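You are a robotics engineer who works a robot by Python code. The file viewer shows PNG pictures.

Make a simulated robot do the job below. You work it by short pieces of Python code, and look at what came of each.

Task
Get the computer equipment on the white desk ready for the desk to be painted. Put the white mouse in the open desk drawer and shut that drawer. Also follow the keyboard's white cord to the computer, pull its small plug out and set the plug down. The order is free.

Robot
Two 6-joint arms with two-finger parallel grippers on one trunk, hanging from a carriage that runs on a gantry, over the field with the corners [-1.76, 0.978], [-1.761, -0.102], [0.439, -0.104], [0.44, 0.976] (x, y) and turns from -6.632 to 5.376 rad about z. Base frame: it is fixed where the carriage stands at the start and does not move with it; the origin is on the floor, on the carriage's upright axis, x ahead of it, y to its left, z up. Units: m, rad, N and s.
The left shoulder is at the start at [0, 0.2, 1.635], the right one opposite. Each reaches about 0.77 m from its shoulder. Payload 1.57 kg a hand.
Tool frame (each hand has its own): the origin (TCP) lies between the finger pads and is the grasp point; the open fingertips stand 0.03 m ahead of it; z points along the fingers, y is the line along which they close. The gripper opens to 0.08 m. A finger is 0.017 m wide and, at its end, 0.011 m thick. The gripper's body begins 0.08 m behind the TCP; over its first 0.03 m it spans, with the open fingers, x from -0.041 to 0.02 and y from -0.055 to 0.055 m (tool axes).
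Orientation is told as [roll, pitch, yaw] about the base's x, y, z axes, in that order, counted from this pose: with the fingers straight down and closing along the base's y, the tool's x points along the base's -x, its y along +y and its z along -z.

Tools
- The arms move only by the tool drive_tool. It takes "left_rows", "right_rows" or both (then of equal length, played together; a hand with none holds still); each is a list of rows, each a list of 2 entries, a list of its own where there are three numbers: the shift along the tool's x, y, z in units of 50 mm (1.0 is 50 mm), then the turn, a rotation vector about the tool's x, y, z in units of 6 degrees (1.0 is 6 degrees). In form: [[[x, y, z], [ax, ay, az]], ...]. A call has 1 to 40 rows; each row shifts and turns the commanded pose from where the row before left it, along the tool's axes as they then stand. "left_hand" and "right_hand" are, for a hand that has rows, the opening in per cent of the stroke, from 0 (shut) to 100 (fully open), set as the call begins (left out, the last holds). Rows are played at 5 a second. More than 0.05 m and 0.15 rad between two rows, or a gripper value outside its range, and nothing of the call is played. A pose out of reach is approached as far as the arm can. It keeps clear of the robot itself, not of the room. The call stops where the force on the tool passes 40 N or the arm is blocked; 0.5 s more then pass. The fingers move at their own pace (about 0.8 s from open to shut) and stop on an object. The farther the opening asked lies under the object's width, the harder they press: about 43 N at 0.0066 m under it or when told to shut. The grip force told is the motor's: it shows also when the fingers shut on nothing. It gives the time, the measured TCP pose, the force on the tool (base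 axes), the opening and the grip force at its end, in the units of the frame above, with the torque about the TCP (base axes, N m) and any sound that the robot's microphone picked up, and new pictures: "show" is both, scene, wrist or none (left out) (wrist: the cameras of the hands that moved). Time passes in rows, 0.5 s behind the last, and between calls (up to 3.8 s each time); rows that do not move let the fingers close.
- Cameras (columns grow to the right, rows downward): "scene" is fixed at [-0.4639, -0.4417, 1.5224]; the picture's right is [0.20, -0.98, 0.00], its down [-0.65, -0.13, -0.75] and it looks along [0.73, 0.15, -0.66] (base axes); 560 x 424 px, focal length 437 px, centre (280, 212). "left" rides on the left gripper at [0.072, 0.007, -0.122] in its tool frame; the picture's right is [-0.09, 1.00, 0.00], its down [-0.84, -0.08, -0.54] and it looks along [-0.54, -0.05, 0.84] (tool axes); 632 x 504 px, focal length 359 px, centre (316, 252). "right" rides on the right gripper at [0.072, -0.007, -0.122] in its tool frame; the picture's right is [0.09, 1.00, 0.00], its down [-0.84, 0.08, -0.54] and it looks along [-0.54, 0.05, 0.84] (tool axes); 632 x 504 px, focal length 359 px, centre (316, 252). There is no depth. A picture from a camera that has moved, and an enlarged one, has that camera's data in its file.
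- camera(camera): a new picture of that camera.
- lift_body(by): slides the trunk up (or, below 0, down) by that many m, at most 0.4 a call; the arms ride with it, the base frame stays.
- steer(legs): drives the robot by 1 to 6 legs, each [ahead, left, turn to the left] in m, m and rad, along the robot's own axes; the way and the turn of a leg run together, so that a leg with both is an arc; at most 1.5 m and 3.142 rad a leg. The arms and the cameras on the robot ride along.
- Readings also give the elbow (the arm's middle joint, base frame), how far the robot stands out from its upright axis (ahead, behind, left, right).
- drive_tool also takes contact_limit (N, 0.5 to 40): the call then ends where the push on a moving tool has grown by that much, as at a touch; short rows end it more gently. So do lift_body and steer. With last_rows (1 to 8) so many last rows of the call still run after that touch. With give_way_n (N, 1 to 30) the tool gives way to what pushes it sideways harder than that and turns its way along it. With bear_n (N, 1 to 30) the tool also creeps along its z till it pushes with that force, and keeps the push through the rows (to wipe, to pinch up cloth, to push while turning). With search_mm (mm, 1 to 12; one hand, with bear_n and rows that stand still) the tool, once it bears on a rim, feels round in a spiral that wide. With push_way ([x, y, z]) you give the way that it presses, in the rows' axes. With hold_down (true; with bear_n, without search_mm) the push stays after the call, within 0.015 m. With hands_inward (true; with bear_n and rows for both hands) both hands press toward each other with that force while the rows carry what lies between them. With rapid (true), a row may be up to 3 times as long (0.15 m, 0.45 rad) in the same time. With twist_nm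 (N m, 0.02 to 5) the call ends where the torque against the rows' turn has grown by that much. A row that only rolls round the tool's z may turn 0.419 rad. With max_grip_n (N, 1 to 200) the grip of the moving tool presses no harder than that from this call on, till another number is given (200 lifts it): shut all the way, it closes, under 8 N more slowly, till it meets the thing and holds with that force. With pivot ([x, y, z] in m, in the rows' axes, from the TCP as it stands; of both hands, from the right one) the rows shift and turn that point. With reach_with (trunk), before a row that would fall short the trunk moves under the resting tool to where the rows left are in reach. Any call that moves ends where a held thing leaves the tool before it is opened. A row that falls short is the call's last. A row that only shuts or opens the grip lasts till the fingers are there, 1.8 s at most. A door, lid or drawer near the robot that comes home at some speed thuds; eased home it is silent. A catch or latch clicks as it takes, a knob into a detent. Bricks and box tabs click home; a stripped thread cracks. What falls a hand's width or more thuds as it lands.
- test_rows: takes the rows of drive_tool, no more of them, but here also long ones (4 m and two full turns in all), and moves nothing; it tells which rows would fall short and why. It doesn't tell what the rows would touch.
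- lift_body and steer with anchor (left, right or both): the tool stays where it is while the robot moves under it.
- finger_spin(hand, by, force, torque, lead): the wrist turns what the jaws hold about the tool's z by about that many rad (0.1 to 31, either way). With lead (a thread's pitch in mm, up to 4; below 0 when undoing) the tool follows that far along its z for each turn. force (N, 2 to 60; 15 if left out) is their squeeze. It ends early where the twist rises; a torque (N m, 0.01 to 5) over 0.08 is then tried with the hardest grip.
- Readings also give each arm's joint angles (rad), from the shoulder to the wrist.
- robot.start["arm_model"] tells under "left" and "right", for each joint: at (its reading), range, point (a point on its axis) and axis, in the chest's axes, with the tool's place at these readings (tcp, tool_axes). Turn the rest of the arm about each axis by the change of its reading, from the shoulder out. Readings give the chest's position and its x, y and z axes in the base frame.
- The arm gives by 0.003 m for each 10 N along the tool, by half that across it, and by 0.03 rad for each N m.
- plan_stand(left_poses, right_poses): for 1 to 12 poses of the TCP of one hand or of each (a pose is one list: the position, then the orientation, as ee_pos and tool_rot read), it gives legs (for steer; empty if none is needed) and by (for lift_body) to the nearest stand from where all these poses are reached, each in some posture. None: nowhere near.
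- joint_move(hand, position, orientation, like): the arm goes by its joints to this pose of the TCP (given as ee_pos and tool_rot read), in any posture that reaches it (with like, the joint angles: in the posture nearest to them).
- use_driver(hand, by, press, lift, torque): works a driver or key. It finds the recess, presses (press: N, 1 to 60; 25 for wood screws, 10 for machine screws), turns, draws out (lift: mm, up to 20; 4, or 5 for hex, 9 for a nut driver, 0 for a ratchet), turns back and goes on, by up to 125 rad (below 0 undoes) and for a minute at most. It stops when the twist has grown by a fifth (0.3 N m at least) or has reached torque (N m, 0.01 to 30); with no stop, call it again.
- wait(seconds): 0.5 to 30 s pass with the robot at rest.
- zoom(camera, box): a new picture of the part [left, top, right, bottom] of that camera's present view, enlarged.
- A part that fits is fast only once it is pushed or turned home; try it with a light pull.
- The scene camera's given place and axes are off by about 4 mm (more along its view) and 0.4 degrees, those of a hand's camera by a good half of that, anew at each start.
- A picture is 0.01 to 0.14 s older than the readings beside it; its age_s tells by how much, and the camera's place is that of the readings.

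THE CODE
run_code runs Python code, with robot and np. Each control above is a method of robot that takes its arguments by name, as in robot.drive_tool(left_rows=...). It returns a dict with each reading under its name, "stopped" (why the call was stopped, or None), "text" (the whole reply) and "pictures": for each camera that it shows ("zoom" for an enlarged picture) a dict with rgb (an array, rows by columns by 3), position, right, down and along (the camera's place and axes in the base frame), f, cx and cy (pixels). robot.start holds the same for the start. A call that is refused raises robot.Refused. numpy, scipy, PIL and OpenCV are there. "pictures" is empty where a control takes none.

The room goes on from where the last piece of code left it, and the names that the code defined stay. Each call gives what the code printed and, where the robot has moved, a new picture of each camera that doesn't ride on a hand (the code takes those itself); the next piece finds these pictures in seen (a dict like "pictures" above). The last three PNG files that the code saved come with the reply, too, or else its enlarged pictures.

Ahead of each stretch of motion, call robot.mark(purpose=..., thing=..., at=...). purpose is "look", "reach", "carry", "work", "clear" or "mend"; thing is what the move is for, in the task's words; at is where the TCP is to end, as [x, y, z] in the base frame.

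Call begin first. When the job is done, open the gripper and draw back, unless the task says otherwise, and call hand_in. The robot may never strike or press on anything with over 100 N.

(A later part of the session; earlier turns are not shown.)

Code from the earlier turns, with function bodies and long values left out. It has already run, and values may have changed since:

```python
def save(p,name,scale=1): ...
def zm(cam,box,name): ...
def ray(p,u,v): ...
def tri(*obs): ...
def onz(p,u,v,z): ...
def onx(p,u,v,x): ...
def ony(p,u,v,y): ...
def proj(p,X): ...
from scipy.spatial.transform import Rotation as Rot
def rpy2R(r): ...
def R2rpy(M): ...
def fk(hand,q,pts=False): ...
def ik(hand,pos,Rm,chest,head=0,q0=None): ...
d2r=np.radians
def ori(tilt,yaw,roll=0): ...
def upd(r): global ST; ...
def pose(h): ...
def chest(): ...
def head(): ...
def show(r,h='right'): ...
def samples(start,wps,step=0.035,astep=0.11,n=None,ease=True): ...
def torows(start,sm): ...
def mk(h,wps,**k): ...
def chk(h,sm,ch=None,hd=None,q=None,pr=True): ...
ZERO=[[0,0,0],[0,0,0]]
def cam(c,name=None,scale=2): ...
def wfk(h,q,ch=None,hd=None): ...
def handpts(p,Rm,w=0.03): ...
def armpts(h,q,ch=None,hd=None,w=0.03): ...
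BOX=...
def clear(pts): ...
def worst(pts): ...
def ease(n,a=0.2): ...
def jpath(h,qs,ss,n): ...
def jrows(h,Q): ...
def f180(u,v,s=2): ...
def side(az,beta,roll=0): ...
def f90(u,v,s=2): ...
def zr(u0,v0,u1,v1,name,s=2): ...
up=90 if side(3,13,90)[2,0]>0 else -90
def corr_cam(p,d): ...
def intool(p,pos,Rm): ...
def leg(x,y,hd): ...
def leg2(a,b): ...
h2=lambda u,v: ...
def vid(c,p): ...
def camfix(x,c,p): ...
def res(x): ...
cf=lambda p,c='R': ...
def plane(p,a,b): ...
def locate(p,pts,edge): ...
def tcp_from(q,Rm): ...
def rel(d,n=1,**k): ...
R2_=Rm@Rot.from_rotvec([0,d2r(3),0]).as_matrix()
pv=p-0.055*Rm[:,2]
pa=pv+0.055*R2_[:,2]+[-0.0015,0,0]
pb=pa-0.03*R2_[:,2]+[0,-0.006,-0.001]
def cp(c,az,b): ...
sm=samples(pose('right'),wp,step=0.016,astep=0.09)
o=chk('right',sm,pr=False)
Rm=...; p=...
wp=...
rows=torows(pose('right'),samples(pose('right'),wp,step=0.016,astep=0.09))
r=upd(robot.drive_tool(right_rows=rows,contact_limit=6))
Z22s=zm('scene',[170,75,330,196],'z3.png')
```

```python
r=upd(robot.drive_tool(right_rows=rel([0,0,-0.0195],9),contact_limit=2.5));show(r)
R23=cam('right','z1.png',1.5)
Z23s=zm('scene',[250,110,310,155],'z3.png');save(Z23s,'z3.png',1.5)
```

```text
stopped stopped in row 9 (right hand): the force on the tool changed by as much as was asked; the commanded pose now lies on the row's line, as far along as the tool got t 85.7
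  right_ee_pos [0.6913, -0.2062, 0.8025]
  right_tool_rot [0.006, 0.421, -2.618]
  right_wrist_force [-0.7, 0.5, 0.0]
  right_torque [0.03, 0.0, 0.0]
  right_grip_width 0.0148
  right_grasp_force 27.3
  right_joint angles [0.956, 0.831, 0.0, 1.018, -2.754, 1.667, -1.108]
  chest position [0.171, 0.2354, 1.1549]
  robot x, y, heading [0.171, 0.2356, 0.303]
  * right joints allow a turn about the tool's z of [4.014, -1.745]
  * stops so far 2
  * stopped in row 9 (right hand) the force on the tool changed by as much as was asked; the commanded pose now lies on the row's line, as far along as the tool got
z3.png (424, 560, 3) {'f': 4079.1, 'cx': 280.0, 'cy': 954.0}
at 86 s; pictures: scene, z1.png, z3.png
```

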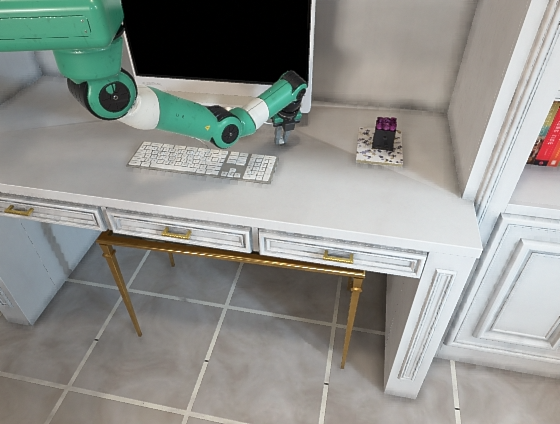

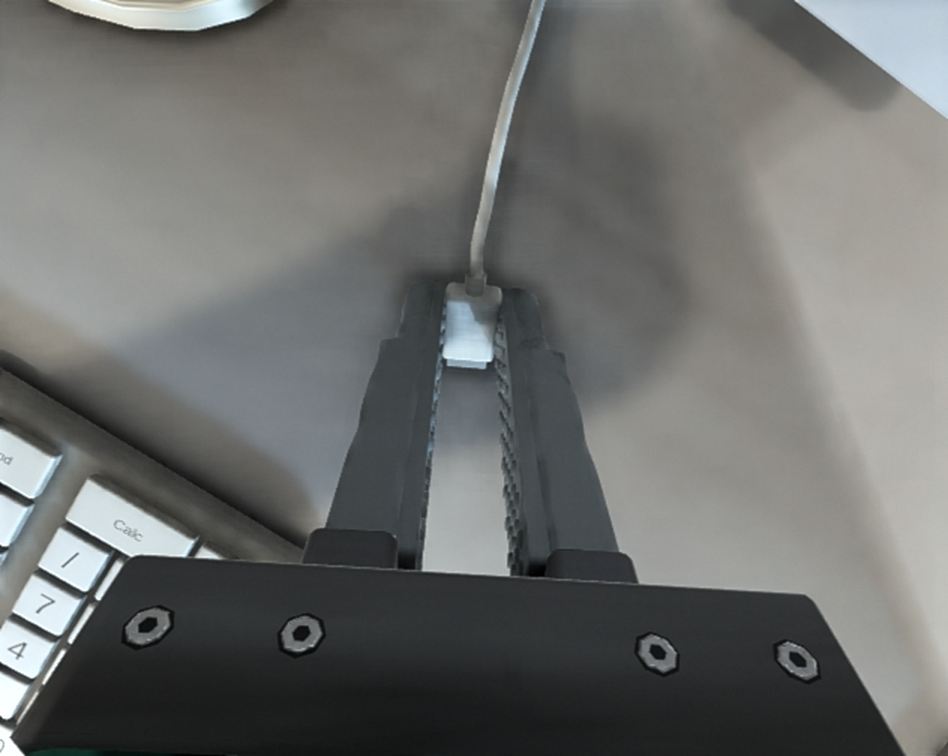

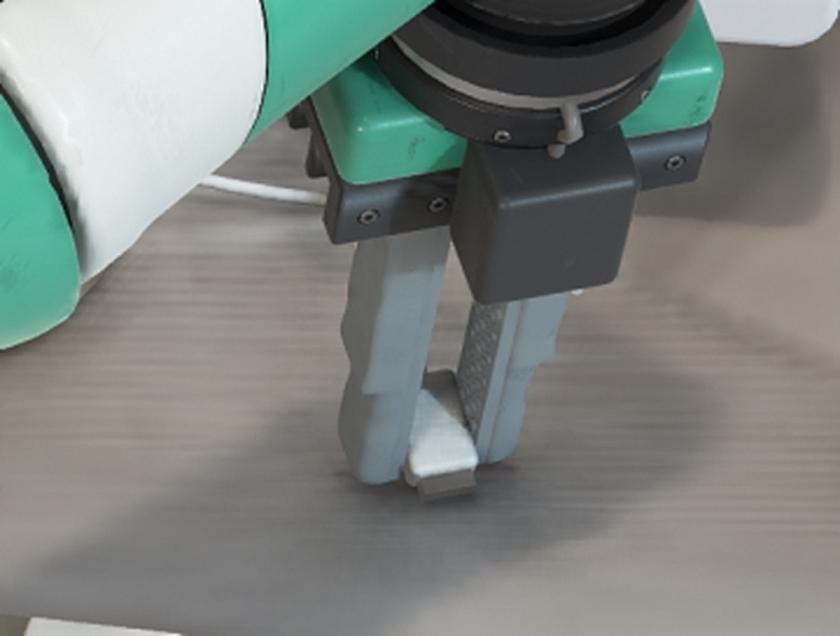

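```python
p,Rm=pose('right')
wp=[(p-0.035*Rm[:,2],side(29,62,up)),([0.625,-0.24,0.905],side(22,42,up))]
sm=samples((p,Rm),wp,step=0.02,astep=0.09);o=chk('right',sm,pr=False)
print([(round(q[5],2),round(e,4),worst(armpts('right',q,w=0.08))) for q,e in o])
rows=torows((p,Rm),sm);t=robot.test_rows(right_rows=rows)['text'];print(t)
if 'every row' in t:
    robot.mark(purpose='clear',thing="small plug of the keyboard's white cord",at=wp[-1][0])
    r=upd(robot.drive_tool(right_rows=[ZERO]*5+rows,right_hand=100));show(r)
    R24=cam('right','z1.png',2)
    S24=cam('scene')
    Z24=zm('scene',[200,80,330,178],'z2.png');save(Z24,'z2.png',1.5)
    Zd2=zm('scene',[220,200,460,320],'z3.png');save(Zd2,'z3.png',1.5)
```

```text
[(np.float64(1.68), 0.0, ('desk', 0.006, 'finger')), (np.float64(1.74), 0.0, ('desk', 0.023, 'finger')), (np.float64(1.79), 0.0, ('kb', 0.036, 'finger')), (np.float64(1.82), 0.0, ('kb', 0.045, 'finger')), (np.float64(1.84), 0.0, ('kb', 0.057, 'finger')), (np.float64(1.85), 0.0, ('kb', 0.071, 'finger')), (np.float64(1.85), 0.0, ('kb', 0.084, 'finger')), (np.float64(1.85), 0.0, ('kb', 0.089, 'finger'))]
every row is in reach
stopped None t 89.8
  right_ee_pos [0.6246, -0.2399, 0.9037]
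  right_tool_rot [0.002, 0.837, -2.753]
  right_wrist_force [0.0, 0.0, -0.1]
  right_torque [0.04, 0.02, 0.02]
  right_grip_width 0.08
  right_grasp_force 0.0
  right_joint angles [1.262, 0.672, 0.0, 1.553, -2.286, 1.854, -0.939]
  chest position [0.1709, 0.2354, 1.1549]
  robot x, y, heading [0.171, 0.2357, 0.303]
  * right joints allow a turn about the tool's z of [3.84, -1.92]
  * stops so far 2
z2.png (424, 560, 3) {'f': 1882.6, 'cx': 344.6, 'cy': 569.5}
z3.png (424, 560, 3) {'f': 1019.8, 'cx': 140.0, 'cy': 100.0}
at 90 s; pictures: scene, z1.png, z2.png, z3.png
```

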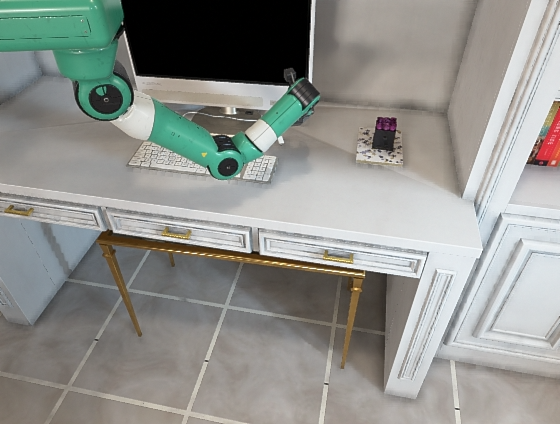

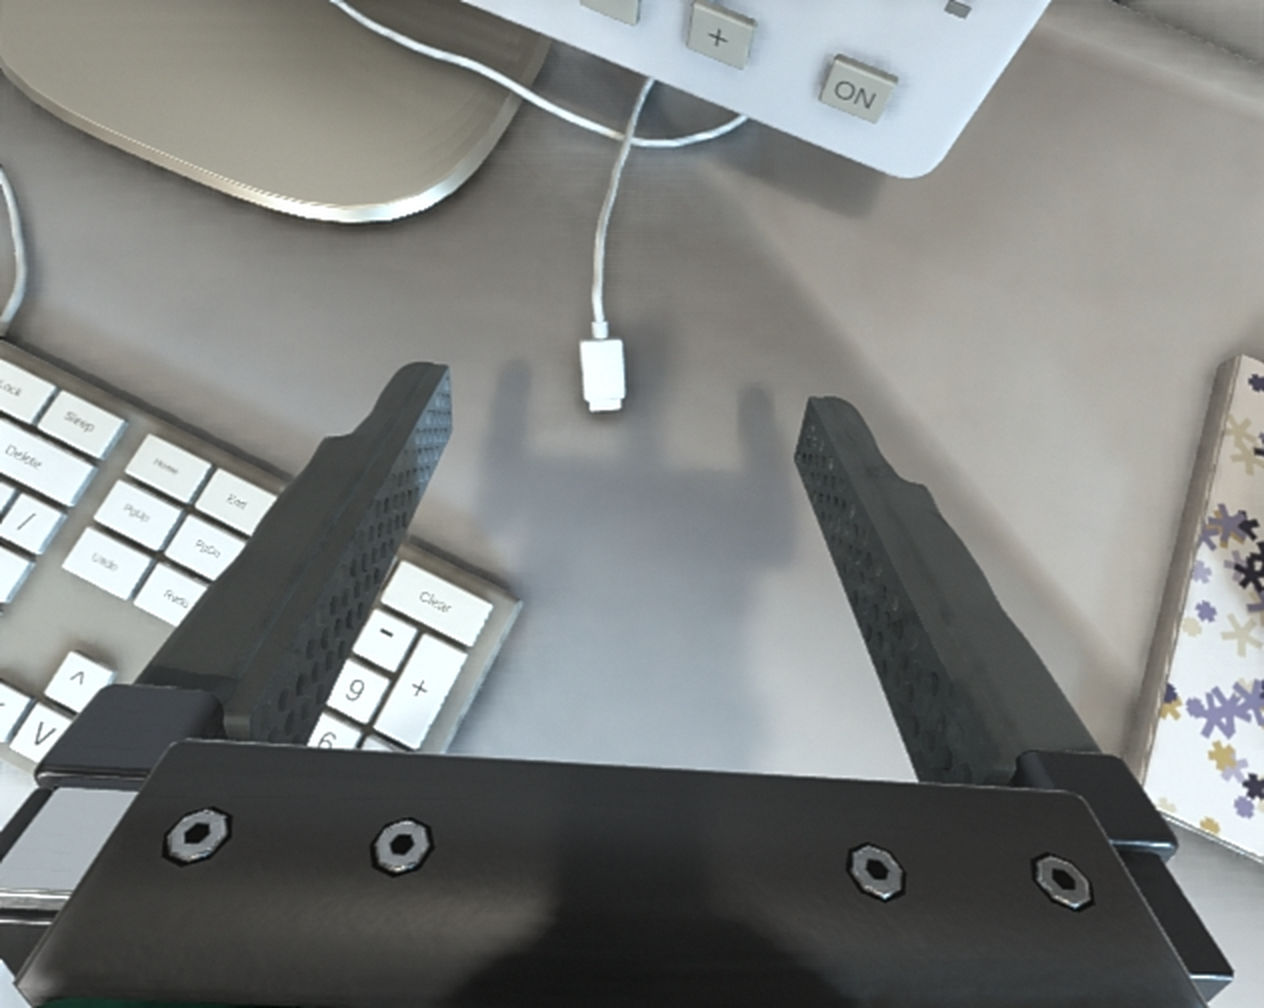

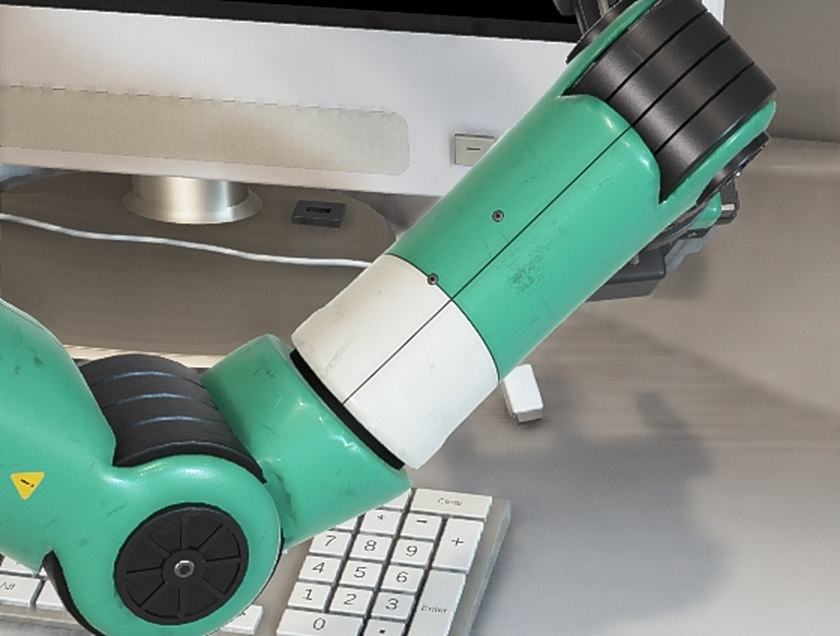

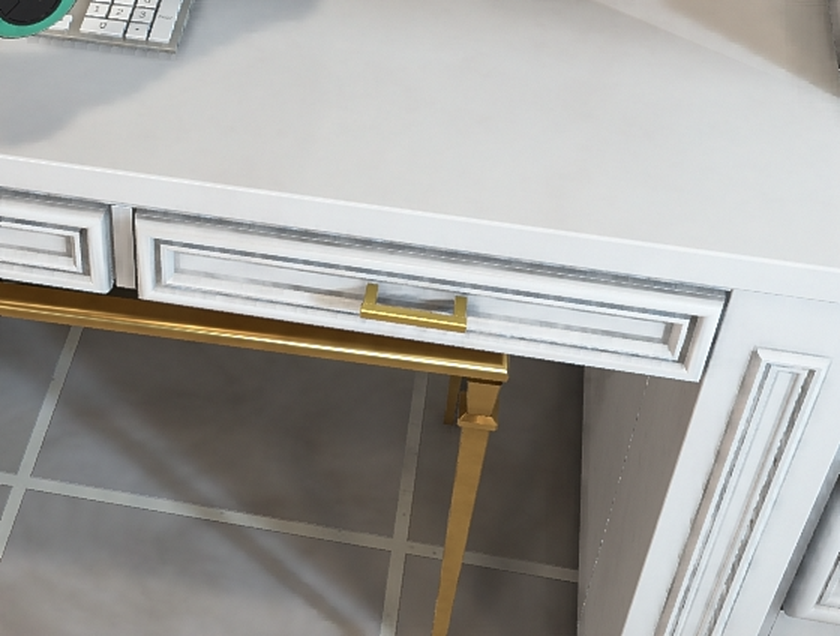

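Request:
hand_in()

```text
Handed in.
```

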